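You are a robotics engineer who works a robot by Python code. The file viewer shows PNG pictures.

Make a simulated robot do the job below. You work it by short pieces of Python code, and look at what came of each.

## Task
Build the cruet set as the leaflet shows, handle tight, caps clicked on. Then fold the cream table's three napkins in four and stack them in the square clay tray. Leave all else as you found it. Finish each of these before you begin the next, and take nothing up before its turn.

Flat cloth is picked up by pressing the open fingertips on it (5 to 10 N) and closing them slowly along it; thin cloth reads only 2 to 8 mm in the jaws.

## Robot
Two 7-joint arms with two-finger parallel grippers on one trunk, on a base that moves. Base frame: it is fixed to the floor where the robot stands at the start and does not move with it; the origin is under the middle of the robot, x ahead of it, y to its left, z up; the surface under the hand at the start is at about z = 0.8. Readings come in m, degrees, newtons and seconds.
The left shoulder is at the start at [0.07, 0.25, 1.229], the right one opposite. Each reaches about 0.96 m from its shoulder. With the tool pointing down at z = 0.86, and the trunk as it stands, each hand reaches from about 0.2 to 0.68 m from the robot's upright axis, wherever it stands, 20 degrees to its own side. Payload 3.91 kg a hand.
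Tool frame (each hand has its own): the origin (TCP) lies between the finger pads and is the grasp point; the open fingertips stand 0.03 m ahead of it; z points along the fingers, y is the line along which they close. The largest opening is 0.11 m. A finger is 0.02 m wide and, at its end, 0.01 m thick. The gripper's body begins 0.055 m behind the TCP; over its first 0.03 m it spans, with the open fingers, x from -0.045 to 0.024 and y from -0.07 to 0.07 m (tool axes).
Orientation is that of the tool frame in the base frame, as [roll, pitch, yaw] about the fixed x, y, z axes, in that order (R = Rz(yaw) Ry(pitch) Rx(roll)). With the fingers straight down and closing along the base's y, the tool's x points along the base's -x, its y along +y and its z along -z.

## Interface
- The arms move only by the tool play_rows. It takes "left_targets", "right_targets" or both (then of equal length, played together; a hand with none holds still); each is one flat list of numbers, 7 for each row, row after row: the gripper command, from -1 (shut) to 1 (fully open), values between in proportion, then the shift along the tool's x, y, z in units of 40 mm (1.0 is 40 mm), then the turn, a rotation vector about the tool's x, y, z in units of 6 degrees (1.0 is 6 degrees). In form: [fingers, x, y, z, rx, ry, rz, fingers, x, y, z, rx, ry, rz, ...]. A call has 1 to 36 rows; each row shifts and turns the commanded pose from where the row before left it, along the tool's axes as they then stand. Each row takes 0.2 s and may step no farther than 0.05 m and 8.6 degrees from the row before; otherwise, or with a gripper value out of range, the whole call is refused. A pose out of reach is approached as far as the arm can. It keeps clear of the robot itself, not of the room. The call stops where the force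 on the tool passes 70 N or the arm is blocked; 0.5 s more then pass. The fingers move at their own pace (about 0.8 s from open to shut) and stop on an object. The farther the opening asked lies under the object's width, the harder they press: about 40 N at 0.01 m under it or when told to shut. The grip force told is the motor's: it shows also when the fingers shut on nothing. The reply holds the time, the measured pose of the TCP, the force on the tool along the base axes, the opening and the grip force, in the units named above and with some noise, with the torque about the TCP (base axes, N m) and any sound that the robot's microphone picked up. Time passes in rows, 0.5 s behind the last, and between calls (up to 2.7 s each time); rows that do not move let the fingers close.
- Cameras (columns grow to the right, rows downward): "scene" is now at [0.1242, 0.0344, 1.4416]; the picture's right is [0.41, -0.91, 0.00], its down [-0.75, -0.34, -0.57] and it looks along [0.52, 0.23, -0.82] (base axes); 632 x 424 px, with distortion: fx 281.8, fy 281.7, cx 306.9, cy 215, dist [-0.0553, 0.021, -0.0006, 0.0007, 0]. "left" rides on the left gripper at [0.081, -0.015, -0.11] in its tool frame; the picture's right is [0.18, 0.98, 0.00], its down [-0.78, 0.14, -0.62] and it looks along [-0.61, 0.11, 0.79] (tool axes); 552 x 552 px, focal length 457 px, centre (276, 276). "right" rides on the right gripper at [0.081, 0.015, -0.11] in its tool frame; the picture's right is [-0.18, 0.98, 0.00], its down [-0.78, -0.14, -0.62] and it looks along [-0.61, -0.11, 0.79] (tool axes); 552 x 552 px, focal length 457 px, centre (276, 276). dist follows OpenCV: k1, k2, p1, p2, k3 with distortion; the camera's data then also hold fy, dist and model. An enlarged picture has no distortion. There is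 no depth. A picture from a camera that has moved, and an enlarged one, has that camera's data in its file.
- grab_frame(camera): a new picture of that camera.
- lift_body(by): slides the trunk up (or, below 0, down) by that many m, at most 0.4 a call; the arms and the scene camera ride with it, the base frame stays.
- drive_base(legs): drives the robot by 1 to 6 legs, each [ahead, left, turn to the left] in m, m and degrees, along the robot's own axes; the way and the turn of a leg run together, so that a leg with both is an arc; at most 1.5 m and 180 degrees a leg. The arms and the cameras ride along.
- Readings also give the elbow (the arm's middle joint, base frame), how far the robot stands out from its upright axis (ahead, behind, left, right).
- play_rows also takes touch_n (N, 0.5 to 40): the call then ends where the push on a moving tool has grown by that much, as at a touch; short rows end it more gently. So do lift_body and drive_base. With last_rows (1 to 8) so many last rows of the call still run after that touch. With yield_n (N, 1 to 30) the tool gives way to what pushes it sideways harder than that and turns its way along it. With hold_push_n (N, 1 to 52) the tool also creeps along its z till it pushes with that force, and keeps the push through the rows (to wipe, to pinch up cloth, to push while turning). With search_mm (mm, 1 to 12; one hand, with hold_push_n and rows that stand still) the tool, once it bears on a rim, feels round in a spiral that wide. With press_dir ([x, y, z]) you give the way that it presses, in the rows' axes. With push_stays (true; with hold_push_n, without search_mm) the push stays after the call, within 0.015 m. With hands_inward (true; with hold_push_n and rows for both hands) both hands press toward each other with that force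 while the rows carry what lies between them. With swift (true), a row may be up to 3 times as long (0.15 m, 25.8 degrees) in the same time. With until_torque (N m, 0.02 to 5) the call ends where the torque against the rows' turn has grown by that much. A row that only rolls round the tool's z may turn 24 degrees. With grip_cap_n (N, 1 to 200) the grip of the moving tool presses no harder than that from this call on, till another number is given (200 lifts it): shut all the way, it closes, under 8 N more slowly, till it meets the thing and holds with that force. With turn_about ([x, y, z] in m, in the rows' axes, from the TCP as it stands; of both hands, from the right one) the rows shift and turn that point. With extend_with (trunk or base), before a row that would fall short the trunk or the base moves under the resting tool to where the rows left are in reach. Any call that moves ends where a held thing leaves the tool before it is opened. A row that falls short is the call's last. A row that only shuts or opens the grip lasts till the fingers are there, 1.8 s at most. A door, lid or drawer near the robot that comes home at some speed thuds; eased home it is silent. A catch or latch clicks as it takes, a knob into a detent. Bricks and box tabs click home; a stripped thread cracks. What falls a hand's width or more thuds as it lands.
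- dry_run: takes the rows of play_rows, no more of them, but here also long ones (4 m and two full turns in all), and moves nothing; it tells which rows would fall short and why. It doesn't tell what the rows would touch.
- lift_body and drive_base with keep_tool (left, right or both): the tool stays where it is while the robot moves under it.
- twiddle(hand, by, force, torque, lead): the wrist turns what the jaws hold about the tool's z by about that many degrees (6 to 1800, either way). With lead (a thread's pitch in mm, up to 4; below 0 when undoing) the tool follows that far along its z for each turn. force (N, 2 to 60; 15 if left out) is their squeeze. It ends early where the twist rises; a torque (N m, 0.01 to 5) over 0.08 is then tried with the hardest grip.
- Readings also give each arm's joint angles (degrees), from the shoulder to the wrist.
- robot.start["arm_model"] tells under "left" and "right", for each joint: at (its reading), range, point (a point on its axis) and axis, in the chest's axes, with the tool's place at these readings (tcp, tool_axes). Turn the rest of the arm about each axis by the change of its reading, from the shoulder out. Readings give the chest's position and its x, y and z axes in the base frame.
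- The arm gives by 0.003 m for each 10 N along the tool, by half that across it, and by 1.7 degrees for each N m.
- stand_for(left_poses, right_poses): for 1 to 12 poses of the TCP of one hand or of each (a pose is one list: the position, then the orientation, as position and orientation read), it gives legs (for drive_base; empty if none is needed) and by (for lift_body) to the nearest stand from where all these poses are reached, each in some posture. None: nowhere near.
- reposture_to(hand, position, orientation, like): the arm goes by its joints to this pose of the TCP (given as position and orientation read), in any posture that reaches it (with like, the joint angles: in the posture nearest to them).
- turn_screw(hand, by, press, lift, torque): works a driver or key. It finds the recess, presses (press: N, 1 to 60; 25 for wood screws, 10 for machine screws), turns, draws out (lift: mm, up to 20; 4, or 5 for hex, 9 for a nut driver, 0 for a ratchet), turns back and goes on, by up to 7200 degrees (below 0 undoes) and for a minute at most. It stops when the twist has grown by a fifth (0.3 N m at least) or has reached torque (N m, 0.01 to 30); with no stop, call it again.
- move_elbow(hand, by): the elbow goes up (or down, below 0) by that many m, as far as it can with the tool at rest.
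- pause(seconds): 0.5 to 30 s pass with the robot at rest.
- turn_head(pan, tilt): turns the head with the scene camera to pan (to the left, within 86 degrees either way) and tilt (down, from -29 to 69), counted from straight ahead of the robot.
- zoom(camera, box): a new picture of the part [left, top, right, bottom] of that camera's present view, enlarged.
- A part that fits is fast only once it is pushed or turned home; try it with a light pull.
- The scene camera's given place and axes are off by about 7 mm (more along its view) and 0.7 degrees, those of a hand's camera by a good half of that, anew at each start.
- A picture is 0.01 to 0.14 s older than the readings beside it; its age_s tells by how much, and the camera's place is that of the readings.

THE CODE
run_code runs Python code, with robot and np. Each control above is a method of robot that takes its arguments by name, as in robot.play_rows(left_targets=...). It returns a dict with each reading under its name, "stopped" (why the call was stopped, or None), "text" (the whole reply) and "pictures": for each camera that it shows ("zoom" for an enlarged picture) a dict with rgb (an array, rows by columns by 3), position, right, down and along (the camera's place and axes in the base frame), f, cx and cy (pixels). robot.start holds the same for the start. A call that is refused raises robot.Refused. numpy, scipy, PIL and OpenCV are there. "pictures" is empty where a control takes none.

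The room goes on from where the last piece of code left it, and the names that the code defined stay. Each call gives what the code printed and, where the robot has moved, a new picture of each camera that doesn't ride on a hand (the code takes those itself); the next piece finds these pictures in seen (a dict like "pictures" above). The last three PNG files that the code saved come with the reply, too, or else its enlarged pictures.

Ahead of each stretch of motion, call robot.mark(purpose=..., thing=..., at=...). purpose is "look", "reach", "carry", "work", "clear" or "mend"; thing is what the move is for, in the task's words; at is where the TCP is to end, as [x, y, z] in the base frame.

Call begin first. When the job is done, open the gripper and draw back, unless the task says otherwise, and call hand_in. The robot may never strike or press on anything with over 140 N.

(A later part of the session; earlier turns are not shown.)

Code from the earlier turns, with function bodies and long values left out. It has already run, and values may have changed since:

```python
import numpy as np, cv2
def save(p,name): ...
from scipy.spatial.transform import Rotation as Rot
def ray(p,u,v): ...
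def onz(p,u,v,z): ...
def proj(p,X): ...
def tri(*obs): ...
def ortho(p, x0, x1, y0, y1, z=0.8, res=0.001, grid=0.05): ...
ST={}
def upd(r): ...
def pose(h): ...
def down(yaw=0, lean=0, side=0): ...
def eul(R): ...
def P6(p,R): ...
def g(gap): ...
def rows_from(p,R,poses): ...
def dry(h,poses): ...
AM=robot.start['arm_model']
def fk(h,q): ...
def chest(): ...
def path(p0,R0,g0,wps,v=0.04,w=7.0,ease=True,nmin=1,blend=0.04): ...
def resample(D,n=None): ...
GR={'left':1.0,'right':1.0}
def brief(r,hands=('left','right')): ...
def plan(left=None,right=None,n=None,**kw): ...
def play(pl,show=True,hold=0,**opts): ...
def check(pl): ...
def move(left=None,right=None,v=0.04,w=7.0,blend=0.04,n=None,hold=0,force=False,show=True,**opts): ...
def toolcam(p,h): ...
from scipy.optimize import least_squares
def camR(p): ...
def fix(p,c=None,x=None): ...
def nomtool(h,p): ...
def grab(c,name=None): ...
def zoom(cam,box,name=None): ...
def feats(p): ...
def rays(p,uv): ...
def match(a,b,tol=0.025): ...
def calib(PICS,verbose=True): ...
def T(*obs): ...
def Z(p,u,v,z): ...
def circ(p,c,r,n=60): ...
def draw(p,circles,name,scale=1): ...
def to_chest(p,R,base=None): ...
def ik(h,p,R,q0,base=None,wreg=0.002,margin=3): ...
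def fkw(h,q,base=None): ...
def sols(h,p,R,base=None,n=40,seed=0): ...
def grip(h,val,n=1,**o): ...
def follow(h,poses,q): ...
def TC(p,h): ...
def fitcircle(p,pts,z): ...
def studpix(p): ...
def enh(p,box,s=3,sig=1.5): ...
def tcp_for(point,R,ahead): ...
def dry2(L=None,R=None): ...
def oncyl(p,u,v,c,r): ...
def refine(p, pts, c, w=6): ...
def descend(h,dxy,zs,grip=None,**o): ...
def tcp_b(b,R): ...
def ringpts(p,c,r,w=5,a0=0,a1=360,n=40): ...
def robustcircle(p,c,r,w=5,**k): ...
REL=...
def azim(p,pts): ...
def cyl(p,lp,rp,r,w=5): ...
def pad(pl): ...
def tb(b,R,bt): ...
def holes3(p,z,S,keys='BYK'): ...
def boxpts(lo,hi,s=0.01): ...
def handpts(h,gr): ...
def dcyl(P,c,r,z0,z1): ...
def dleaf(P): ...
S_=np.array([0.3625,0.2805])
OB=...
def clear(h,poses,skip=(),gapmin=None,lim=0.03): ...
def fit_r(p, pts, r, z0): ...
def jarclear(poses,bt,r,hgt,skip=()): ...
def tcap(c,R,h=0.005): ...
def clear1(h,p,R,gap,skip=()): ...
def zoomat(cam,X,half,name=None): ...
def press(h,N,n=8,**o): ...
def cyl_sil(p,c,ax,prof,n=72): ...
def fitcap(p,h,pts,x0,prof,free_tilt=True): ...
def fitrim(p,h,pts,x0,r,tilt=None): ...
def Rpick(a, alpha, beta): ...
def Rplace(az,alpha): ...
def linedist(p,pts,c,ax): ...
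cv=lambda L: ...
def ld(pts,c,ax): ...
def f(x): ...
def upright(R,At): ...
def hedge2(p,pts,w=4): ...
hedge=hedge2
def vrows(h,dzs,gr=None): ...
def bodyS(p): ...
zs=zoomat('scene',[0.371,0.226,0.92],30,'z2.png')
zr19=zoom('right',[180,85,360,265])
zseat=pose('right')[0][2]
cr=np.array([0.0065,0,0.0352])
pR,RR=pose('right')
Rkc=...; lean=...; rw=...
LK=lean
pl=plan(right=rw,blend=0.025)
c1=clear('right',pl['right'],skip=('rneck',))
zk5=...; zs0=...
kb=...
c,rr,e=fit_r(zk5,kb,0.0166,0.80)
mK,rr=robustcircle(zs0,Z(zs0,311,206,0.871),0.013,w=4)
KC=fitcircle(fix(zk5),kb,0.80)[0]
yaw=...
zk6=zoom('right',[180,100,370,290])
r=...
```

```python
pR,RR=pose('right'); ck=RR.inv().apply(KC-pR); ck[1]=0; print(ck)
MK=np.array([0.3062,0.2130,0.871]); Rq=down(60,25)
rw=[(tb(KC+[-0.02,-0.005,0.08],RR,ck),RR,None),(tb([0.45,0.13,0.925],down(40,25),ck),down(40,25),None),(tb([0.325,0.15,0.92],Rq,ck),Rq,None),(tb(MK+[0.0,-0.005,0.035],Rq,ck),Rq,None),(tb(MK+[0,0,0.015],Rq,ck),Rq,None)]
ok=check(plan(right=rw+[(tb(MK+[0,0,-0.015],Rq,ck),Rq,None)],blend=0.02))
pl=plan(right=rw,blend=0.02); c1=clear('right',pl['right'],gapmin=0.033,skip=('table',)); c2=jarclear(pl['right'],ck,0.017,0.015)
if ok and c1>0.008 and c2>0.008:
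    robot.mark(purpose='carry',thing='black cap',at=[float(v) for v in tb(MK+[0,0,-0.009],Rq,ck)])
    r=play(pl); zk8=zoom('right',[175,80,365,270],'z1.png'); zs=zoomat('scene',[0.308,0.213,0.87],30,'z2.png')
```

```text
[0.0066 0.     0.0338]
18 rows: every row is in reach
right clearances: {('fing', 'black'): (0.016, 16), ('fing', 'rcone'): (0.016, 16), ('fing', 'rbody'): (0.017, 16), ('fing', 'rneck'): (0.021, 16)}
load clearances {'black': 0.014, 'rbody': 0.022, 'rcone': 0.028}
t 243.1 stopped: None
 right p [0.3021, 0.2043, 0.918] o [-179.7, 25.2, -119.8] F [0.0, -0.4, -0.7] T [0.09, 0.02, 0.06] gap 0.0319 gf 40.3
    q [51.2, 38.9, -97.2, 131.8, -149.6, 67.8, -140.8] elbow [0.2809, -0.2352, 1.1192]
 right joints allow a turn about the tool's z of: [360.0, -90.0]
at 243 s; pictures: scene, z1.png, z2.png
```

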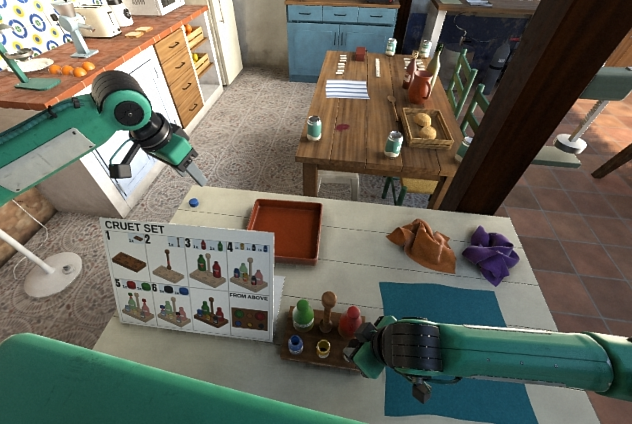

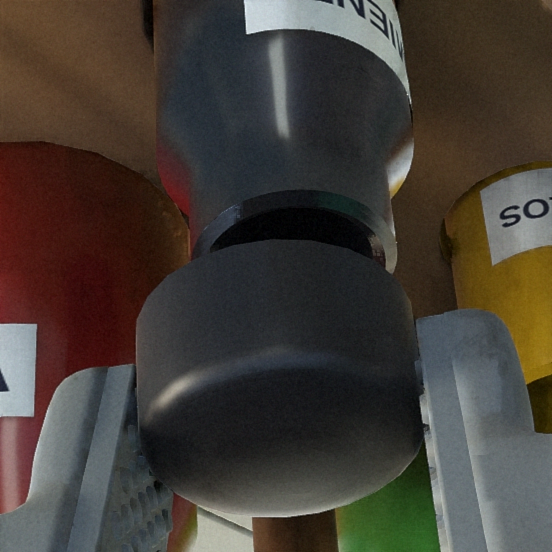

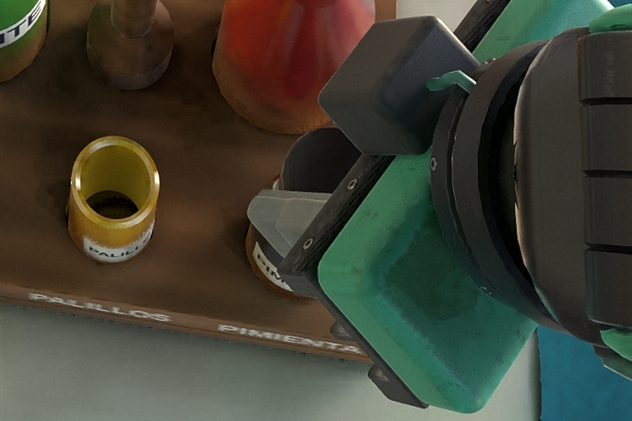

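```python
nR,_=cyl(zk8,[(190,215),(190,230),(191,245)],[(390,205),(393,225),(395,245)],0.013,3); print('neck R',nR)
cR,_=cyl(zk8,[(136,335),(136,345),(136,358)],[(413,310),(414,316)],0.0167,3); print('cap R',cR)
print('body R',cyl(zk8,[(154,60),(156,100),(157,140)],[(412,110),(413,125)],0.017,3))
zs2=zoom('scene',[335,340,365,360]); save(cv2.convertScaleAbs(zs2['rgb'],alpha=2.2),'z1.png'); print(zs2['f'])
mi=refine(zs0,[(281,203),(288,184),(310,175),(333,185),(342,208),(334,229),(312,237),(290,227)],(311,206),3); print('mouth inner',fitcircle(fix(zs0),mi,0.871))
ce=hedge(zs,[(283,170),(281,178),(280,186)],3); a_=azim(zs,ce); o=fix(zs)['position']; print(ce,np.degrees(a_))
mK=fitcircle(fix(zs0),mi,0.871)[0]; D=np.linalg.norm(mK[:2]-o[:2]); am=np.median(a_)-np.arcsin(0.0167/D); cS=o[:2]+D*np.array([np.cos(am),np.sin(am)]); print('cap by left edge',cS)
def solve2(oh,cH,nH,os_,cS,nS):
    A=[];b=[]
    for o_,c_,n_ in((oh,cH,nH),(os_,cS,nS)):
        d=n_[:2]-o_[:2]; d/=np.linalg.norm(d); t=np.array([-d[1],d[0]]); A.append(t); b.append(t@(n_[:2]-c_[:2]))
    return np.linalg.solve(A,b)
print('shift',solve2(fix(zk8)['position'],cR,nR,o,cS,mK), 'by hand camera alone',nR-cR)
```

```text
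az [48.3  48.34 48.34] [59.7  59.7  59.69]
neck R [0.3066 0.2143]
  az [45.24 45.23 45.22] [60.05 60.06]
cap R [0.308  0.2109]
  az [46.6  46.67 46.6 ] [61.46 61.52]
body R (array([0.3065, 0.2143]), np.float64(0.13120675031524495))
4198.8
mouth inner (array([0.3083, 0.214 , 0.871 ]), np.float64(0.009888494951957648), np.float64(0.00013503433019657757))
[[283.2795 170.    ]
 [282.7144 178.    ]
 [277.9972 186.    ]] [-11.3711 -11.5321 -11.3621]
cap by left edge [0.3071 0.2094]
shift [-0.0002  0.005 ] by hand camera alone [-0.0014  0.0034]
at 243 s; pictures: z1.png
```

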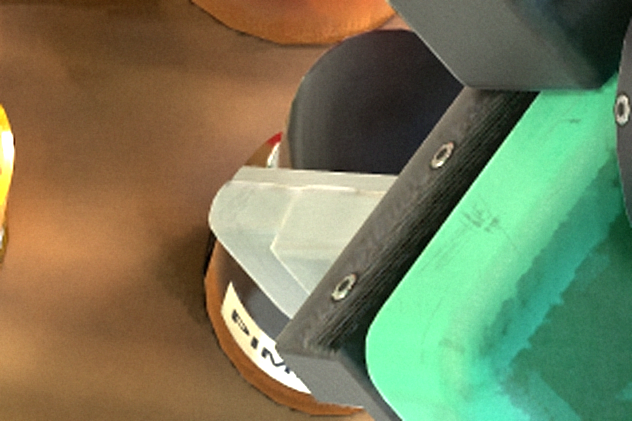

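```python
z0=pose('right')[0][2]
r=descend('right',[-0.0004,0.0046],[z0-0.002,z0-0.005,z0-0.008,z0-0.011]+list(np.arange(z0-0.0125,z0-0.030,-0.0015)),touch_n=2.5)
sunk=z0-pose('right')[0][2]; print('sunk',sunk,'cap bottom',pose('right')[0]+pose('right')[1].apply(ck))
zk9=zoom('right',[175,80,365,270],'z1.png')
```

```text
t 245.0 stopped: stopped in row 7 (right hand): the force on the tool changed by as much as was asked; the commanded pose now lies on the row's line, as far along as the tool got
 right p [0.3024, 0.2086, 0.9052] o [-179.7, 25.2, -119.8] F [-0.2, -0.6, -0.4] T [0.09, 0.0, 0.05] gap 0.0319 gf 39.6
    q [50.2, 38.0, -97.8, 130.0, -150.9, 66.9, -140.8] elbow [0.28, -0.2299, 1.113]
 right joints allow a turn about the tool's z of: [360.0, -90.0]
 stopped in row 7 (right hand): the force on the tool changed by as much as was asked; the commanded pose now lies on the row's line, as far along as the tool got
sunk 0.012800000000000034 cap bottom [0.3068 0.2158 0.8718]
at 245 s; pictures: scene, z1.png
```

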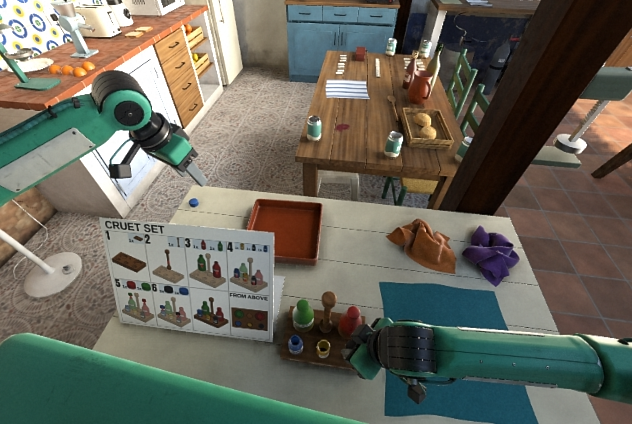

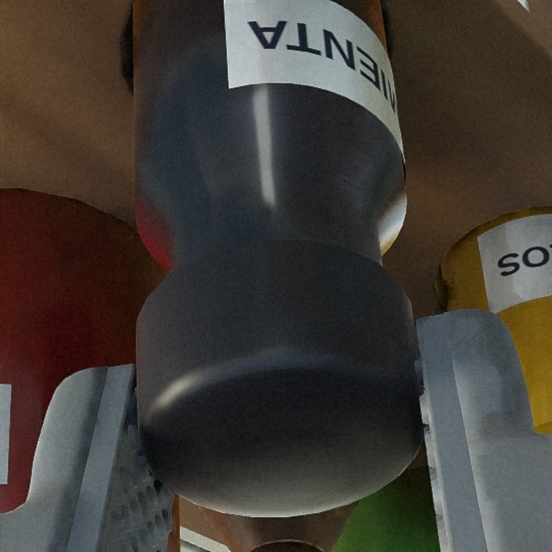

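```python
bR,_=cyl(zk9,[(134,100),(134,150),(135,200)],[(405,180),(406,195)],0.017,3); print('body R',bR)
cR,_=cyl(zk9,[(136,335),(136,345),(136,358)],[(413,310),(414,316)],0.0165,3); print('cap R',cR)
print('neck',cyl(zk9,[(172,255),(172,262)],[(380,250),(381,258)],0.013,3))
zs2=zoom('scene',[335,340,365,360]); im=cv2.convertScaleAbs(zs2['rgb'],alpha=2.2)
for c_,r_,col in(([*mK[:2],0.872],0.0165,(0,255,255)),([*mK[:2],0.885],0.0165,(255,255,0)),([*mK[:2],0.826],0.017,(255,0,255))): cv2.polylines(im,[np.round(circ(zs2,c_,r_)*8).astype(np.int32)],True,col,1,cv2.LINE_AA,3)
save(np.vstack([cv2.convertScaleAbs(zs2['rgb'],alpha=2.2),im]),'z1.png')
```

```text
az [45.33 45.39 45.32] [60.67 60.6 ]
body R [0.3066 0.2144]
  az [45.24 45.23 45.23] [60.05 60.06]
cap R [0.3074 0.2141]
  az [47.21 47.19] [58.75 58.81]
neck (array([0.3073, 0.2154]), np.float64(0.12887447432600377))
at 245 s; pictures: z1.png
```

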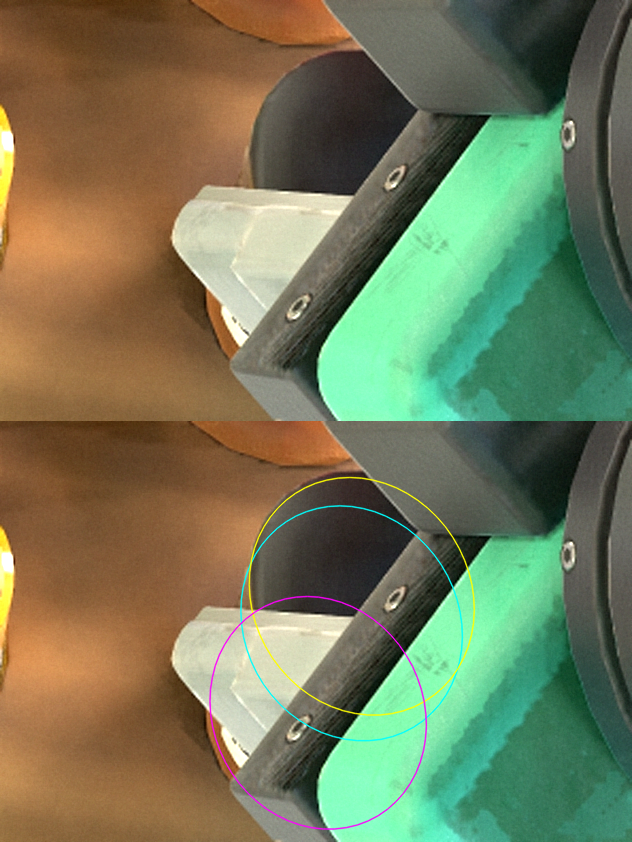

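```python
pR,RR=pose('right'); z0=pR[2]
rows=[]
for d in [[-0.0008,0.0002,0.0],[0,0,0]]+[[0,0,-0.001]]*3+[[0,0,-0.0015]]*7: rows+=[-1]+[float(v) for v in RR.inv().apply(d)/0.04]+[0,0,0]
r=upd(robot.play_rows(right_targets=rows,touch_n=2.5)); brief(r,['right']); print('sunk',z0-pose('right')[0][2])
zk10=zoom('right',[175,80,365,270],'z1.png')
```

```text
t 247.8 stopped: stopped in row 11 (right hand): the force on the tool changed by as much as was asked; the commanded pose now lies on the row's line, as far along as the tool got
 right p [0.3013, 0.2092, 0.8963] o [-179.7, 25.2, -119.8] F [0.1, -0.6, 0.7] T [0.06, 0.03, 0.05] gap 0.0319 gf 39.9
    q [49.4, 37.8, -98.3, 129.0, -151.9, 66.1, -140.8] elbow [0.2781, -0.229, 1.1089]
 right joints allow a turn about the tool's z of: [360.0, -80.0]
 stopped in row 11 (right hand): the force on the tool changed by as much as was asked; the commanded pose now lies on the row's line, as far along as the tool got
sunk 0.008900000000000019
at 248 s; pictures: scene, z1.png
```

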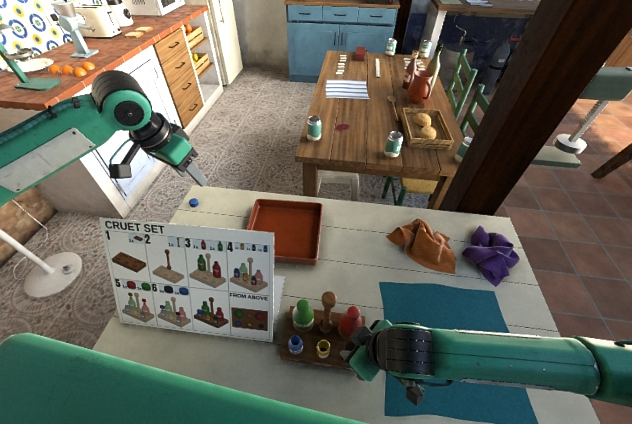

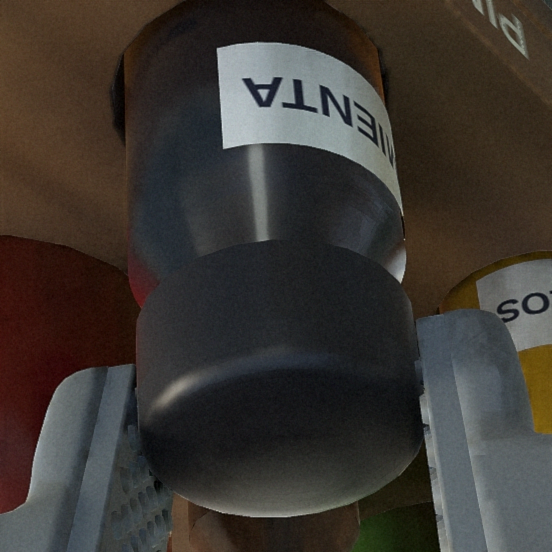

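```python
robot.mark(purpose='work',thing='black cap',at=[0.3013,0.2092,0.895])
r=press('right',16,n=7); zk11=zoom('right',[175,80,365,270]); zseat=pose('right')[0][2]
if 'snap' in r['text']:
    r=upd(robot.play_rows(right_targets=vrows('right',[0.003,0.004,0.003]))); brief(r,['right']); print('rose',pose('right')[0][2]-zseat)
    zk12=zoom('right',[175,80,365,270]); save(np.hstack([zk11['rgb'],zk12['rgb']]),'z2.png')
```

```text
t 249.4 stopped: None
 right p [0.3011, 0.2091, 0.8946] o [-179.8, 25.5, -119.8] F [-0.2, -1.5, 16.1] T [0.15, 0.06, 0.06] gap 0.0319 gf 40.1
    q [49.3, 38.0, -98.3, 128.8, -152.2, 65.3, -141.0] elbow [0.2761, -0.23, 1.1082]
 right joints allow a turn about the tool's z of: [360.0, -80.0]
 heard: snap
t 250.3 stopped: None
 right p [0.3013, 0.209, 0.8984] o [-179.7, 25.1, -119.8] F [0.0, -0.6, -1.1] T [0.12, 0.02, 0.07] gap 0.0319 gf 39.8
    q [49.7, 37.9, -98.2, 129.3, -151.6, 66.3, -140.8] elbow [0.2781, -0.23, 1.1101]
 right joints allow a turn about the tool's z of: [360.0, -80.0]
rose 0.0038000000000000256
at 250 s; pictures: scene, z2.png
```

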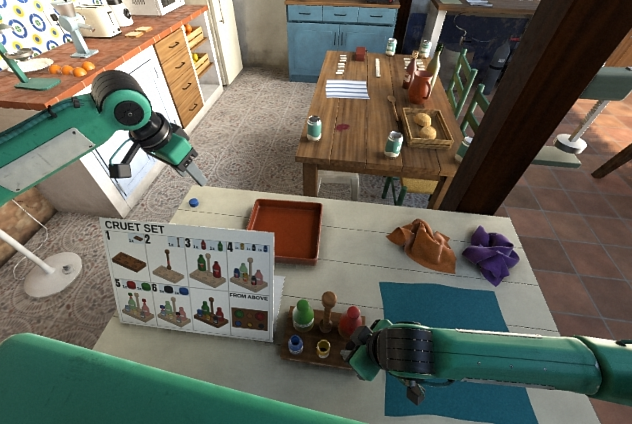

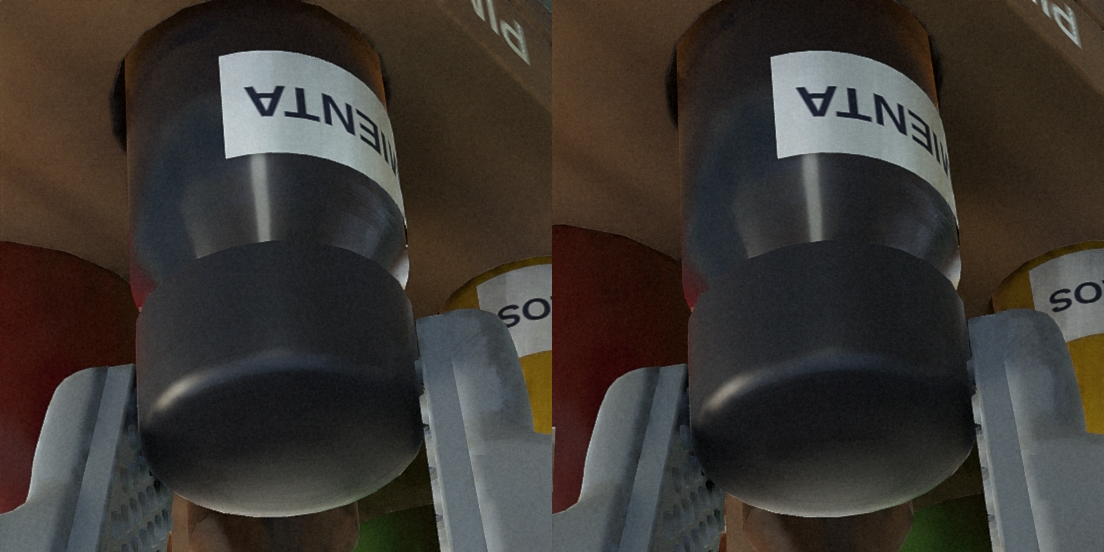

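```python
r=upd(robot.play_rows(right_targets=vrows('right',[-0.0025])+[g(0.042),0,0,0,0,0,0])); GR['right']=g(0.042); brief(r,['right'])
OB['black']=(S_+REL['K'],0.017,0.8,0.878)
pR,RR=pose('right')
rw=[(pR+RR.apply([0,0,-0.05]),None,g(0.042)),([0.38,-0.08,1.03],down(10,10),g(0.06))]
pl=plan(right=rw,blend=0.025); c1=clear('right',pl['right'],skip=('black',))
robot.mark(purpose='clear',thing='black cap',at=[0.38,-0.08,1.03])
if c1>0.004 and check(pl): r=play(pl)
def sim(h,q0,wps,base=None,**kw):
    P,t,R=fkw(h,q0,base); poses=resample(path(t,R,0,wps,**kw)); q=np.array(q0,float); out=[]
    for p,R,_ in poses:
        q,e=ik(h,p,R,q,base,wreg=0.002,margin=0.1); out.append((q,e))
    return out
def armclear(h,q,base=None):
    P,t,R=fkw(h,q,base); seg=np.vstack([np.linspace(P[1],P[3],12),np.linspace(P[3],P[5],20)]); return dleaf(seg).min()
q_t=[43.9,44.7,-73.2,125.8,58.2,-72.4,-10.7]
o=sim('left',q_t,[([0.347,0.36,1.017],None,None),([0.34,0.40,1.16],down(-55,18),None),([0.50,0.62,1.17],down(-20,18),None)]); print('model',np.round(o[-1][0]),'real',ST['left_joint angles'])
BC=np.array([0.713,0.836,0.80])
for base in([0,0,0],[0,0.17,0],[0,0.17,0.08],[0.02,0.2,0.0]):
    for yaw,lean in((20,22),(-20,20),(-50,20),(-80,20)):
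        Rb=down(yaw,lean); o=sim('left',ST['left_joint angles'],[([0.68,0.84,1.12],Rb,None),(tcap(BC,Rb),Rb,None)],base=base)
        q,e=o[-1]; print(base,yaw,np.round(q),'err %.2f'%e,'elbow',np.round(fkw('left',q,base)[0][3],2),'axis to leaflet %.3f'%min(armclear('left',q,base) for q,_ in o))
```

```text
t 251.0 stopped: None
 right p [0.3011, 0.2097, 0.896] o [-179.7, 25.1, -119.8] F [0.1, -0.6, -0.2] T [0.09, 0.04, 0.07] gap 0.0418 gf 0.0
    q [49.5, 37.8, -98.3, 129.0, -151.8, 66.1, -140.8] elbow [0.278, -0.2292, 1.109]
 right joints allow a turn about the tool's z of: [360.0, -80.0]
right clearances: {('fing', 'rbody'): (0.009, 0), ('fing', 'rcone'): (0.015, 0), ('fing', 'rneck'): (0.02, 0)}
10 rows: every row is in reach
t 254.1 stopped: None
 right p [0.3811, -0.0797, 1.0296] o [179.7, 10.1, -169.7] F [0.1, -0.3, -0.5] T [0.05, 0.01, 0.01] gap 0.0600 gf 0.0
    q [62.9, 76.5, -80.7, 133.2, -113.9, 74.8, -131.4] elbow [0.132, -0.384, 1.276]
 right joints allow a turn about the tool's z of: [300.0, -40.0]
model [ 60.  70. -50. 117.  79. -88.  22.] real [58.7, 70.0, -48.5, 117.7, 78.9, -88.1, 22.6]
[0, 0, 0] 20 [ 53.  36. -54.  30.  61. -50.  11.] err 0.00 elbow [0.3  0.72 1.14] axis to leaflet 0.034
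[0, 0, 0] -20 [ 61.  30. -49.   6.  80. -55. -56.] err 0.83 elbow [0.35 0.68 1.16] axis to leaflet 0.060
[0, 0, 0] -50 [ 62.  31. -52.   6.  87. -63. -87.] err 3.48 elbow [0.34 0.69 1.17] axis to leaflet 0.065
[0, 0, 0] -80 [  63.   31.  -58.    6.   90.  -70. -114.] err 6.30 elbow [0.35 0.69 1.17] axis to leaflet 0.074
[0, 0.17, 0] 20 [ 50.  35. -60.  55.  47. -58.  41.] err 0.00 elbow [0.29 0.89 1.12] axis to leaflet 0.023
[0, 0.17, 0] -20 [ 50.  36. -57.  49.  67. -55. -15.] err 0.00 elbow [0.29 0.89 1.12] axis to leaflet 0.039
[0, 0.17, 0] -50 [ 54.  32. -55.  36.  79. -62. -58.] err 0.00 elbow [0.32 0.87 1.13] axis to leaflet 0.045
[0, 0.17, 0] -80 [  63.   20.  -56.    6.   84.  -71. -104.] err 0.52 elbow [0.38 0.79 1.16] axis to leaflet 0.078
[0, 0.17, 0.08] 20 [ 48.  27. -60.  39.  47. -47.  35.] err 0.00 elbow [0.31 0.84 1.17] axis to leaflet 0.054
[0, 0.17, 0.08] -20 [ 50.  26. -56.  29.  71. -47. -28.] err 0.00 elbow [0.32 0.83 1.18] axis to leaflet 0.064
[0, 0.17, 0.08] -50 [ 57.  19. -52.   6.  84. -54. -78.] err 0.87 elbow [0.36 0.78 1.2 ] axis to leaflet 0.093
[0, 0.17, 0.08] -80 [  58.   19.  -57.    6.   87.  -63. -106.] err 3.60 elbow [0.36 0.78 1.21] axis to leaflet 0.102
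[0.02, 0.2, 0.0] 20 [ 48.  37. -62.  63.  44. -60.  48.] err 0.00 elbow [0.3  0.92 1.11] axis to leaflet 0.038
[0.02, 0.2, 0.0] -20 [ 48.  38. -59.  58.  64. -56.  -6.] err 0.00 elbow [0.3  0.93 1.12] axis to leaflet 0.062
[0.02, 0.2, 0.0] -50 [ 50.  36. -57.  49.  77. -61. -49.] err 0.00 elbow [0.31 0.92 1.12] axis to leaflet 0.068
[0.02, 0.2, 0.0] -80 [ 56.  29. -57.  32.  83. -71. -88.] err 0.00 elbow [0.35 0.88 1.13] axis to leaflet 0.063
at 254 s; pictures: scene
```

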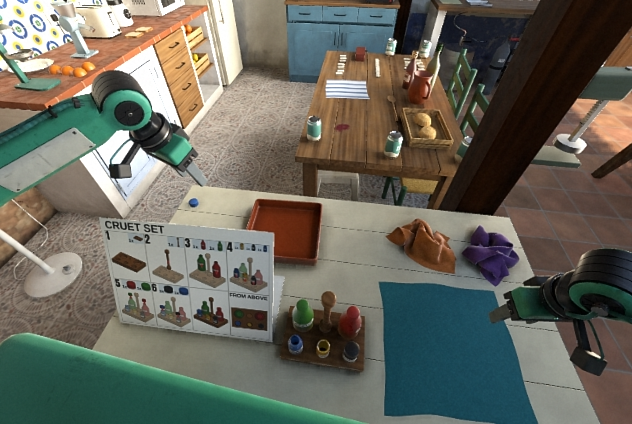

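```python
def elbow_to(h,q,zel,base=None):
    P,t,R=fkw(h,q,base); pc,Rc=to_chest(t,R,base); c,C=chest(); c=c+(0 if base is None else np.array(base)); rg=np.array(AM[h]['range'],float); q=np.array(q,float)
    for zt in np.linspace(P[3][2],zel,8)[1:]:
        q0=q.copy()
        def f(q):
            P_,A,t_,Rt=fk(h,q); return np.r_[(t_-pc)*100,Rot.from_matrix(Rt@Rc.T).as_rotvec()*30,((C@P_[3]+c)[2]-zt)*10,(q-q0)*0.002]
        q=least_squares(f,np.clip(q,rg[:,0]+1.1,rg[:,1]-1.1),bounds=(rg[:,0]+1,rg[:,1]-1)).x
    return q
for base in([0,0,0],[0,0.12,0],[0,0.17,0]):
    for zel in(1.40,1.48,1.55):
        qs=elbow_to('left',ST['left_joint angles'],zel,base)
        for yaw,lean in((20,24),(0,20)):
            Rb=down(yaw,lean); o=sim('left',qs,[([0.68,0.84,1.12],Rb,None),(tcap(BC,Rb),Rb,None)],base=base)
            q,e=o[-1]; print(base,zel,np.round(qs[:3]),yaw,np.round(q),'err %.2f'%e,'elbow',np.round(fkw('left',q,base)[0][3],2),'axis to leaflet %.3f'%min(armclear('left',q,base) for q,_ in o))
```

```text
[0, 0, 0] 1.4 [ 125.   71. -127.] 20 [  70.   39. -118.   34.  110.  -32.   16.] err 0.00 elbow [0.33 0.74 1.21] axis to leaflet 0.076
[0, 0, 0] 1.4 [ 125.   71. -127.] 0 [  66.   35. -110.   19.  126.  -43.  -25.] err 0.00 elbow [0.34 0.71 1.18] axis to leaflet 0.069
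[0, 0, 0] 1.48 [ 140.   65. -146.] 20 [  73.   38. -128.   34.  120.  -30.   14.] err 0.00 elbow [0.34 0.73 1.22] axis to leaflet 0.082
[0, 0, 0] 1.48 [ 140.   65. -146.] 0 [  68.   34. -119.   19.  136.  -42.  -27.] err 0.00 elbow [0.34 0.71 1.19] axis to leaflet 0.073
[0, 0, 0] 1.55 [ 140.   65. -146.] 20 [  73.   38. -128.   34.  120.  -30.   14.] err 0.00 elbow [0.34 0.73 1.22] axis to leaflet 0.082
[0, 0, 0] 1.55 [ 140.   65. -146.] 0 [  68.   34. -119.   19.  136.  -42.  -27.] err 0.00 elbow [0.34 0.71 1.19] axis to leaflet 0.073
[0, 0.12, 0] 1.4 [ 125.   71. -127.] 20 [  78.   37. -127.   53.   87.  -31.   50.] err 0.00 elbow [0.35 0.84 1.24] axis to leaflet 0.100
[0, 0.12, 0] 1.4 [ 125.   71. -127.] 0 [  75.   38. -120.   47.  106.  -33.    9.] err 0.00 elbow [0.34 0.85 1.23] axis to leaflet 0.098
[0, 0.12, 0] 1.48 [ 140.   65. -146.] 20 [  82.   33. -139.   53.   98.  -26.   50.] err 0.00 elbow [0.36 0.83 1.26] axis to leaflet 0.112
[0, 0.12, 0] 1.48 [ 140.   65. -146.] 0 [  78.   36. -130.   47.  116.  -30.    7.] err 0.00 elbow [0.35 0.84 1.24] axis to leaflet 0.107
[0, 0.12, 0] 1.55 [ 140.   65. -146.] 20 [  82.   33. -139.   53.   98.  -26.   50.] err 0.00 elbow [0.36 0.83 1.26] axis to leaflet 0.112
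[0, 0.12, 0] 1.55 [ 140.   65. -146.] 0 [  78.   36. -130.   47.  116.  -30.    7.] err 0.00 elbow [0.35 0.84 1.24] axis to leaflet 0.107
[0, 0.17, 0] 1.4 [ 125.   71. -127.] 20 [  79.   34. -128.   57.   81.  -32.   61.] err 0.00 elbow [0.36 0.88 1.25] axis to leaflet 0.107
[0, 0.17, 0] 1.4 [ 125.   71. -127.] 0 [  77.   36. -123.   53.   99.  -32.   21.] err 0.00 elbow [0.35 0.89 1.24] axis to leaflet 0.107
[0, 0.17, 0] 1.48 [ 140.   65. -146.] 20 [  84.   30. -141.   57.   91.  -26.   62.] err 0.00 elbow [0.38 0.86 1.27] axis to leaflet 0.121
[0, 0.17, 0] 1.48 [ 140.   65. -146.] 0 [  81.   33. -133.   53.  109.  -28.   18.] err 0.00 elbow [0.36 0.88 1.26] axis to leaflet 0.117
[0, 0.17, 0] 1.55 [ 140.   65. -146.] 20 [  84.   30. -141.   57.   91.  -26.   62.] err 0.00 elbow [0.38 0.86 1.27] axis to leaflet 0.121
[0, 0.17, 0] 1.55 [ 140.   65. -146.] 0 [  81.   33. -133.   53.  109.  -28.   18.] err 0.00 elbow [0.36 0.88 1.26] axis to leaflet 0.117
at 254 s; pictures: none, as the robot has not moved
```

```python
Rb=down(5,20)
robot.mark(purpose='reach',thing='blue cap',at=[float(v) for v in tcap(BC,Rb)])
r=upd(robot.drive_base(legs=[[-0.005,0.17,0]])); brief(r); print(r['robot x, y, heading'])
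r=upd(robot.move_elbow(hand='left',by=0.18)); brief(r,['left'])
o=sim('left',ST['left_joint angles'],[([0.68,0.84,1.10],Rb,None),(tcap(BC,Rb),Rb,None)]); q,e=o[-1]
print(np.round(q),e,fkw('left',q)[0][3],min(armclear('left',q) for q,_ in o))
L41=grab('left','l.png')
```

```text
t 256.0 stopped: None
 left p [0.4937, 0.7911, 1.1695] o [180.0, 18.3, 160.1] F [0.6, 0.7, 0.8] T [-0.07, 0.1, -0.02] gap 0.0502 gf 0.1
    q [58.7, 70.0, -48.5, 117.7, 78.9, -88.1, 22.6] elbow [0.161, 1.0412, 1.2572]
 right p [0.3765, 0.0915, 1.0295] o [-180.0, 10.0, -169.7] F [-0.2, -0.3, -0.6] T [0.05, -0.04, 0.01] gap 0.0600 gf 0.0
    q [62.9, 76.4, -80.8, 133.1, -114.0, 75.0, -131.3] elbow [0.1278, -0.2141, 1.275]
[-0.0467, 0.4171, 0.1]
t 258.9 stopped: None
 left p [0.4936, 0.7901, 1.1704] o [179.9, 18.4, 160.0] F [1.0, 0.8, 0.7] T [-0.09, 0.16, -0.04] gap 0.0502 gf 0.1
    q [135.4, 67.9, -139.3, 117.8, 93.2, -60.5, 24.5] elbow [0.1499, 1.036, 1.429]
[  80.   33. -131.   52.  104.  -30.   26.] 9.214379761843697e-05 [0.3604 0.8731 1.2495] 0.11298999906903578
at 259 s; pictures: scene, l.png
```

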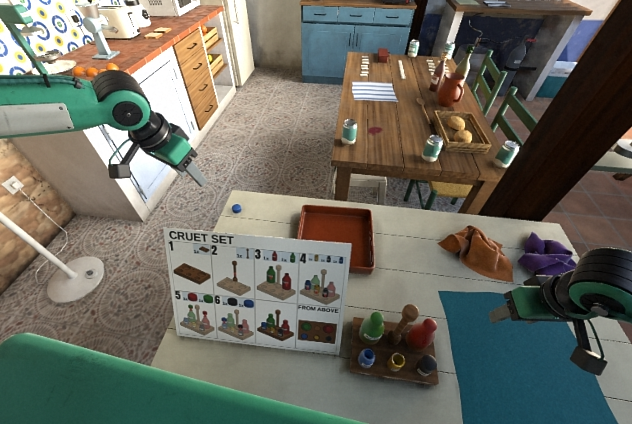

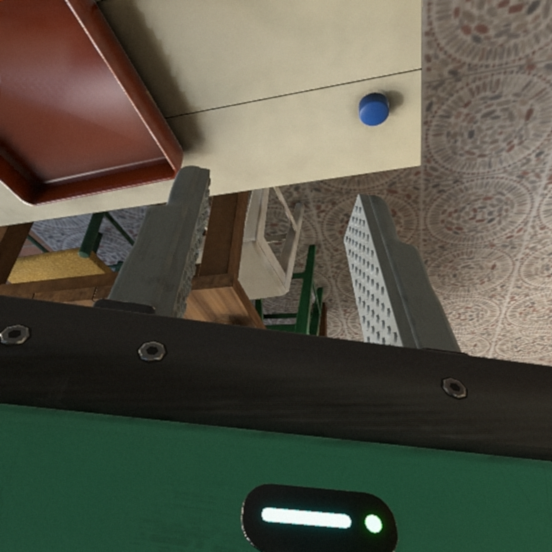

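```python
print(Z(L41,374,109,0.808))
lw=[([0.67,0.83,1.13],Rb,g(0.054)),(tcap(BC+[-0.01,0,0],Rb,0.06),Rb,g(0.054))]
pl=plan(left=lw,blend=0.03); c1=clear('left',pl['left'],lim=0.06)
if c1>0.025 and check(pl):
    r=play(pl); print('forearm axis to leaflet',armclear('left',ST['left_joint angles']))
    zb7=zoomat('left',BC+[0,0,0.008],58,'z1.png')
```

```text
[0.7144 0.8377 0.808 ]
left clearances: {('fing', 'table'): (0.058, 12)}
13 rows: every row is in reach
t 262.5 stopped: None
 left p [0.6969, 0.8365, 0.8894] o [179.9, 19.9, -174.9] F [0.6, 0.5, 0.8] T [-0.07, 0.11, -0.02] gap 0.0531 gf 0.0
    q [83.7, 40.9, -122.4, 64.2, 88.8, -37.8, 35.5] elbow [0.3349, 0.9198, 1.2781]
 left joints allow a turn about the tool's z of: [200.0, -130.0]
forearm axis to leaflet 0.13792092922752341
at 263 s; pictures: scene, z1.png
```

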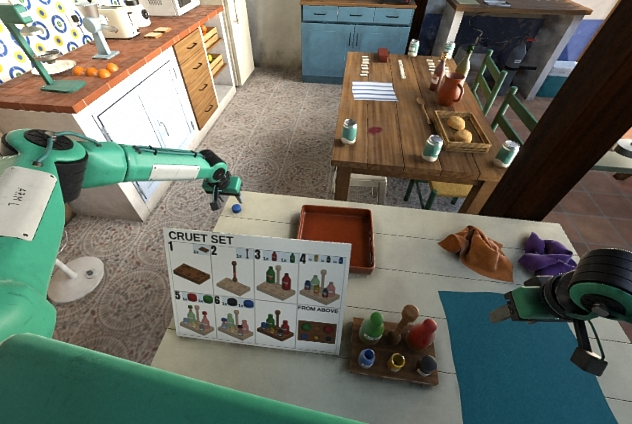

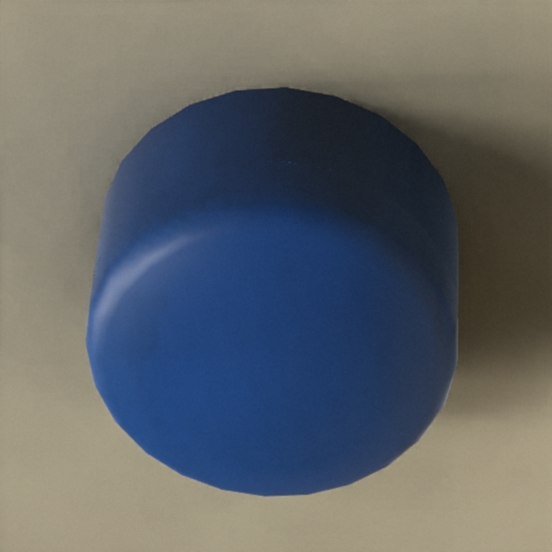

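```python
bb_=refine(zb7,[(108,195),(122,163),(152,128),(190,104),(235,91),(283,88),(332,96),(378,115),(415,143),(443,180),(456,215)],(281,240),4)
c,rr,e=fit_r(zb7,bb_,0.0165,0.798); print(c,e)
print(cyl(zb7,[(100,240),(95,275),(90,310)],[(458,245),(458,280),(458,315)],0.0165,4))
BC=np.array([c[0],c[1],np.clip(c[2]+0.001,0.797,0.80)])
r=move(left=[(tcap(BC,Rb,0.025),Rb,g(0.052)),(tcap(BC,Rb,0.0042),Rb,g(0.048))],v=0.02,blend=0.012)
print('forearm axis to leaflet',armclear('left',ST['left_joint angles']))
zb8=zoom('left',[185,85,375,275]); draw(zb8,[(c,0.0165)],'z1.png')
if np.linalg.norm(r['left_wrist_force'])<3:
    r=grip('left',-1); zb9=zoom('left',[185,85,375,275],'z2.png')
zs0=zoomat('scene',[0.30,0.344,0.87],24,'z3.png')
```

```text
[0.7163 0.8367 0.7998] 5.447915793633726e-05
  az [4.42 4.42 4.45] [18.79 18.81 18.8 ]
(array([0.7165, 0.8368]), np.float64(0.13187349919386632))
5 rows: every row is in reach
t 264.0 stopped: None
 left p [0.7109, 0.8365, 0.8337] o [179.9, 19.7, -174.9] F [0.4, 0.7, 0.5] T [-0.09, 0.07, -0.02] gap 0.0493 gf 0.1
    q [75.4, 35.6, -118.3, 52.1, 92.7, -35.6, 28.3] elbow [0.3469, 0.8892, 1.2301]
 left joints allow a turn about the tool's z of: [200.0, -150.0]
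forearm axis to leaflet 0.10245437054497408
t 264.9 stopped: None
 left p [0.7107, 0.8365, 0.8336] o [-179.9, 20.1, -174.9] F [0.6, 0.8, 1.4] T [-0.06, 0.11, -0.01] gap 0.0319 gf 39.8
    q [75.4, 35.8, -118.3, 52.5, 92.3, -35.1, 28.7] elbow [0.3462, 0.8899, 1.23]
 left joints allow a turn about the tool's z of: [200.0, -150.0]
at 265 s; pictures: scene, z1.png, z2.png, z3.png
```

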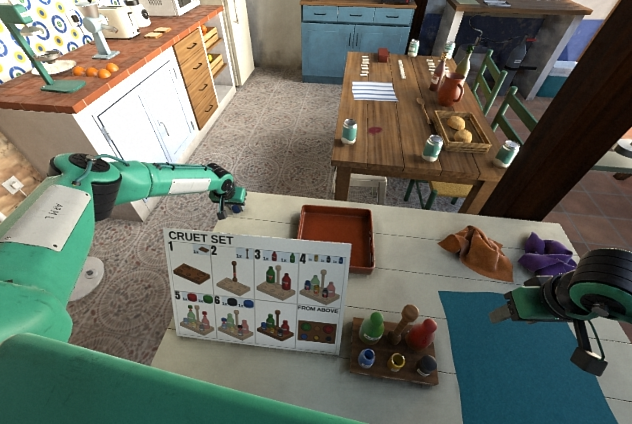

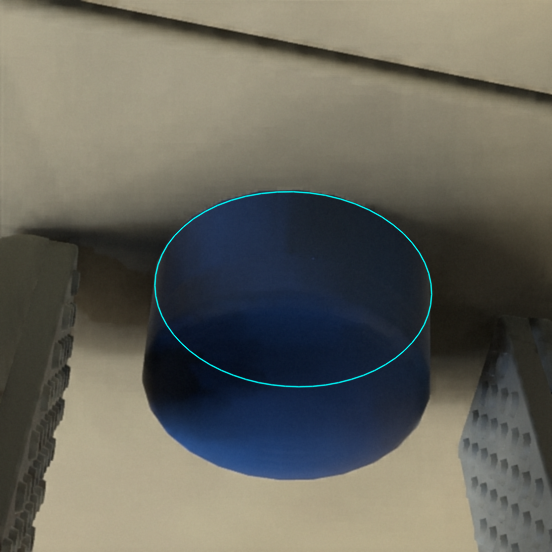

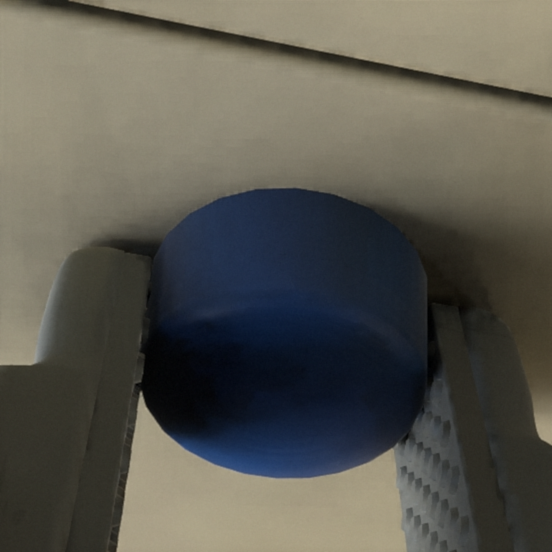

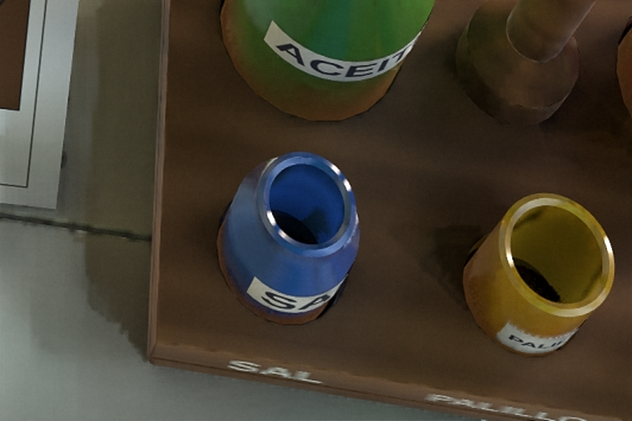

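```python
pL,RL=pose('left'); cb_t=RL.inv().apply(BC-pL); cb_t[1]=0; print(cb_t)
robot.mark(purpose='carry',thing='blue cap',at=[0.295,0.35,0.90])
lw=[(pL+[-0.02,0,0.20],None,None),([0.60,0.80,1.17],down(-20,20),None)]
pl=plan(left=lw,blend=0.03); c1=clear('left',pl['left'],skip=('table',),lim=0.08)
o=sim('left',ST['left_joint angles'],lw); print(min(armclear('left',q) for q,_ in o),np.round(o[-1][0]))
if c1>0.03 and check(pl):
    r=play(pl)
    if r['left_elbow'][2]>1.2:
        r=upd(robot.drive_base(legs=[[0.022,-0.417,0]])); brief(r); print(r['robot x, y, heading'])
        zs0=zoomat('scene',[0.30,0.344,0.87],24,'z3.png')
```

```text
[0.0063 0.     0.0335]
left clearances: {}
0.10788034640088223 [ 112.   61. -115.   98.   94.  -63.   15.]
11 rows: every row is in reach
t 267.6 stopped: None
 left p [0.6003, 0.8006, 1.1713] o [180.0, 20.0, 159.9] F [0.7, 0.4, 0.5] T [-0.04, 0.12, -0.02] gap 0.0319 gf 39.5
    q [113.9, 61.0, -117.8, 98.5, 94.9, -62.4, 15.5] elbow [0.2201, 1.012, 1.3999]
 left joints allow a turn about the tool's z of: [180.0, -160.0]
t 270.3 stopped: None
 left p [0.6229, 0.3844, 1.1696] o [-179.9, 20.0, 160.0] F [0.1, 0.7, 0.6] T [-0.07, 0.06, -0.02] gap 0.0319 gf 39.9
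    q [113.8, 61.1, -117.8, 98.6, 94.8, -62.4, 15.6] elbow [0.2419, 0.593, 1.4001]
 right p [0.3996, -0.327, 1.0296] o [-180.0, 10.0, -169.6] F [-0.2, -0.3, -0.7] T [0.05, -0.04, 0.01] gap 0.0600 gf 0.1
    q [63.8, 76.5, -81.8, 133.2, -114.0, 74.8, -131.2] elbow [0.151, -0.633, 1.2771]
[-0.021, -0.0012, -0.1]
at 270 s; pictures: scene, z3.png
```

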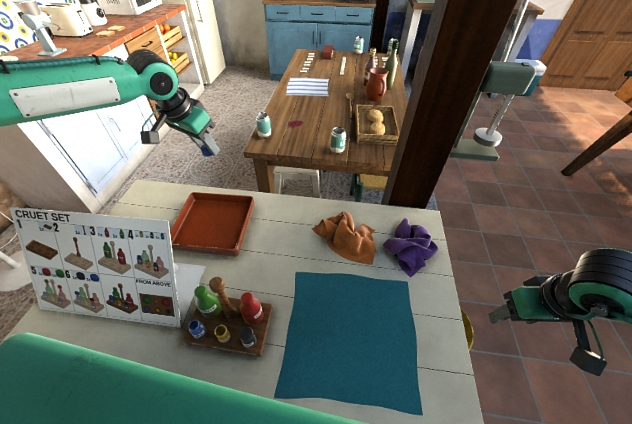

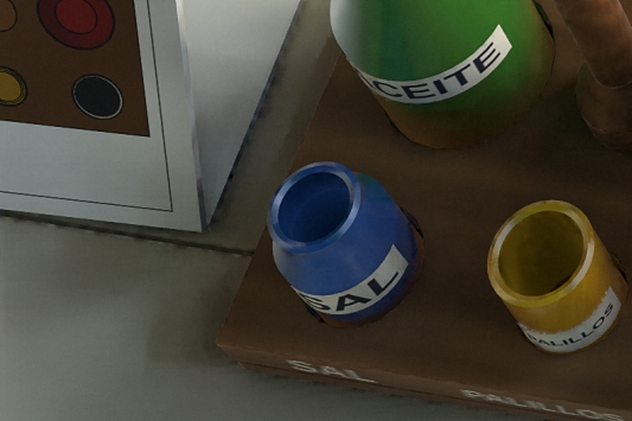

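```python
mi=refine(zs0,[(279,217),(290,190),(312,174),(335,173),(349,189),(346,212),(328,233),(303,243),(285,237)],(314,207),3); mB,rr,e=fitcircle(fix(zs0),mi,0.871); print('mouth by head',mB,rr,e)
MB=np.array([0.2990,0.3415,0.869]); Rq=down(-45,20)
print(clear1('left',tb(MB+[0,0,-0.01],Rq,cb_t),Rq,0.043,skip=('blue',)))
lw=[([0.42,0.36,1.12],down(-35,20),None),([0.33,0.355,1.02],Rq,None),(tb(MB+[0,0.003,0.05],Rq,cb_t),Rq,None),(tb(MB+[0,0,0.016],Rq,cb_t),Rq,None)]
ok=check(plan(left=lw+[(tb(MB+[0,0,-0.015],Rq,cb_t),Rq,None)],blend=0.02))
pl=plan(left=lw,blend=0.02); c1=clear('left',pl['left'],gapmin=0.033); c2=jarclear(pl['left'],cb_t,0.017,0.015)
o=sim('left',ST['left_joint angles'],lw); print(min(armclear('left',q) for q,_ in o),np.round(o[-1][0]))
if ok and c1>0.008 and c2>0.008:
    r=play(pl); zb10=zoom('left',[185,75,375,265],'z1.png'); zs=zoomat('scene',[0.30,0.344,0.88],14,'z2.png')
```

```text
mouth by head [0.2998 0.345  0.871 ] 0.009971249742350832 0.0004667315624813338
{('fing', 'gneck'): 0.02, ('fing', 'gbody'): 0.009, ('fing', 'yellow'): 0.021, ('fing', 'gcone'): 0.015}
14 rows: every row is in reach
left clearances: {('fing', 'blue'): (0.015, 12), ('fing', 'gbody'): (0.016, 12), ('fing', 'gcone'): (0.016, 12), ('fing', 'gneck'): (0.018, 11)}
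load clearances {'gneck': 0.024, 'gbody': 0.021, 'blue': 0.013, 'gcone': 0.027}
0.20569568573775512 [  93.   86. -143.  135.   41.  -38.   22.]
t 273.3 stopped: None
 left p [0.2941, 0.3441, 0.9192] o [-180.0, 20.1, 135.3] F [0.8, 0.8, 0.6] T [-0.08, 0.13, -0.04] gap 0.0319 gf 39.7
    q [81.9, 87.0, -131.4, 135.6, 41.0, -39.1, 21.7] elbow [0.0809, 0.65, 1.3039]
 left joints allow a turn about the tool's z of: [190.0, -150.0]
at 273 s; pictures: scene, z1.png, z2.png
```

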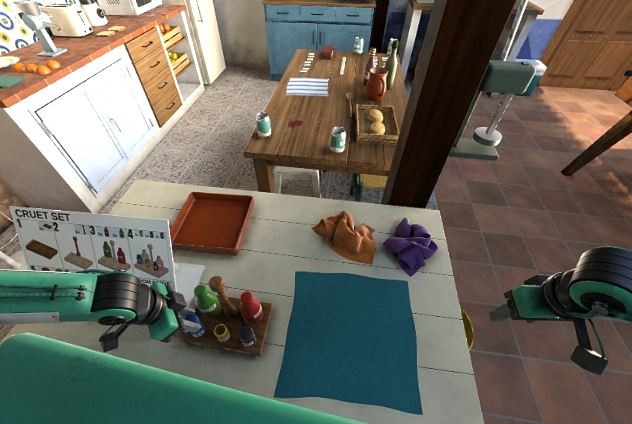

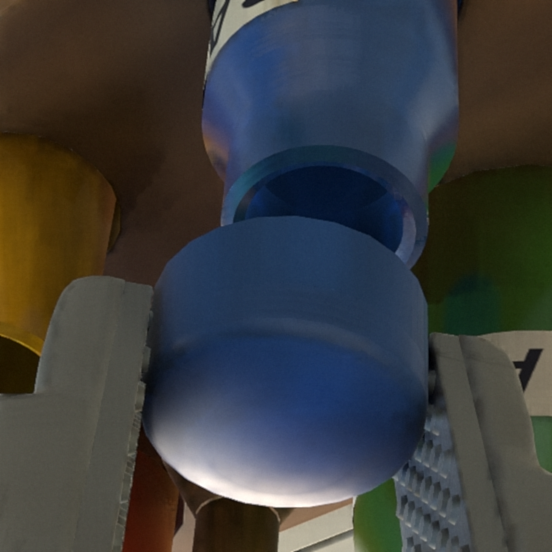

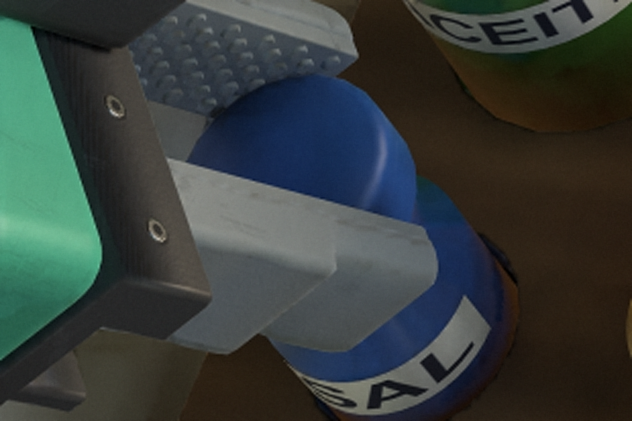

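```python
nL,_=cyl(zb10,[(224,188),(222,205),(221,218)],[(428,200),(428,215),(428,228)],0.013,3); print('neck L',nL)
print('body L',cyl(zb10,[(203,100),(202,115)],[(458,70),(458,100),(458,120)],0.017,3))
mo=refine(zb10,[(221,222),(232,190),(258,163),(295,148),(330,146),(365,152),(398,172),(420,200),(428,232)],(325,228),3); mL=fit_r(zb10,mo,0.013,0.868); print('mouth',mL)
cb=refine(zb10,[(158,275),(178,252),(205,233),(240,220),(285,216),(325,222),(365,235),(395,255),(415,280),(426,305)],(288,308),3)
cL=fit_r(zb10,cb,0.0165,0.885); print('cap rim',cL)
print('cap sil',cyl(zb10,[(153,292),(151,305)],[(428,318),(428,326)],0.0165,3))
pL,RL=pose('left'); print('pred',pL+RL.apply(cb_t))
ce=hedge(zs,[(382,113),(392,128),(402,144)],4); a_=azim(zs,ce); o=fix(zs)['position']; print(ce,np.degrees(a_))
D=np.linalg.norm(mB[:2]-o[:2]); am=np.median(a_)+np.arcsin(0.0165/D); cS=o[:2]+D*np.array([np.cos(am),np.sin(am)]); print('cap by right edge',cS)
j0=azim(zs0,hedge(zs0,[(385,193),(395,208),(405,222)],4)); j1=azim(zs,hedge(zs,[(450,198),(466,222),(482,246)],4)); print('jar edge before/now',np.degrees(j0),np.degrees(j1), 'from mouth',np.degrees(np.arctan2(*(mB[:2]-o[:2])[::-1])-np.arcsin(0.017/D)))
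print('shift',solve2(fix(zb10)['position'],cL[0][:2],nL,o,cS,mB),'hand alone',nL-cL[0][:2])
```

```text
az [-41.75 -41.73 -41.75] [-29.   -28.99 -29.02]
neck L [0.2993 0.3429]
  az [-43.66 -43.67] [-26.99 -26.99 -27.  ]
body L (array([0.2995, 0.3429]), np.float64(0.1172342337938951))
mouth (array([0.2994, 0.3428, 0.8695]), np.float64(0.012999999999997427), np.float64(4.807166257065655e-05))
cap rim (array([0.2975, 0.3399, 0.8854]), np.float64(0.016500000000004678), np.float64(5.9500404247916916e-05))
  az [-45.18 -45.18] [-29.09 -29.09]
cap sil (array([0.2979, 0.3395]), np.float64(0.1179086874936675))
pred [0.2981 0.3402 0.8856]
[[383.2898 113.    ]
 [394.2632 128.    ]
 [405.2048 144.    ]] [57.8336 57.8411 57.8629]
cap by right edge [0.3    0.3449]
jar edge before/now [57.9209 57.9446 57.9825] [57.7993 57.8219 57.8236] from mouth 57.80290495320604
shift [0.0016 0.0032] hand alone [0.0019 0.003 ]
at 273 s; pictures: none, as the robot has not moved
```

```python
z0=pose('left')[0][2]
r=descend('left',[0.0017,0.0031],[z0-0.002,z0-0.005,z0-0.009,z0-0.012]+list(np.arange(z0-0.0135,z0-0.031,-0.0015)),touch_n=2.5)
sunk=z0-pose('left')[0][2]; print('sunk',sunk,'cap bottom',pose('left')[0]+pose('left')[1].apply(cb_t))
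zb11=zoom('left',[185,75,375,265],'z1.png'); zs=zoomat('scene',[0.30,0.344,0.88],14,'z2.png')
```

```text
t 275.4 stopped: stopped in row 8 (left hand): the force on the tool changed by as much as was asked; the commanded pose now lies on the row's line, as far along as the tool got
 left p [0.2967, 0.3467, 0.9038] o [179.9, 20.1, 135.3] F [0.4, 0.8, 0.8] T [-0.07, 0.08, -0.04] gap 0.0319 gf 40.1
    q [72.5, 85.6, -123.7, 133.4, 39.3, -37.6, 22.7] elbow [0.0891, 0.649, 1.2981]
 left joints allow a turn about the tool's z of: [200.0, -150.0]
 stopped in row 8 (left hand): the force on the tool changed by as much as was asked; the commanded pose now lies on the row's line, as far along as the tool got
sunk 0.01539999999999997 cap bottom [0.3007 0.3428 0.8702]
at 275 s; pictures: scene, z1.png, z2.png
```

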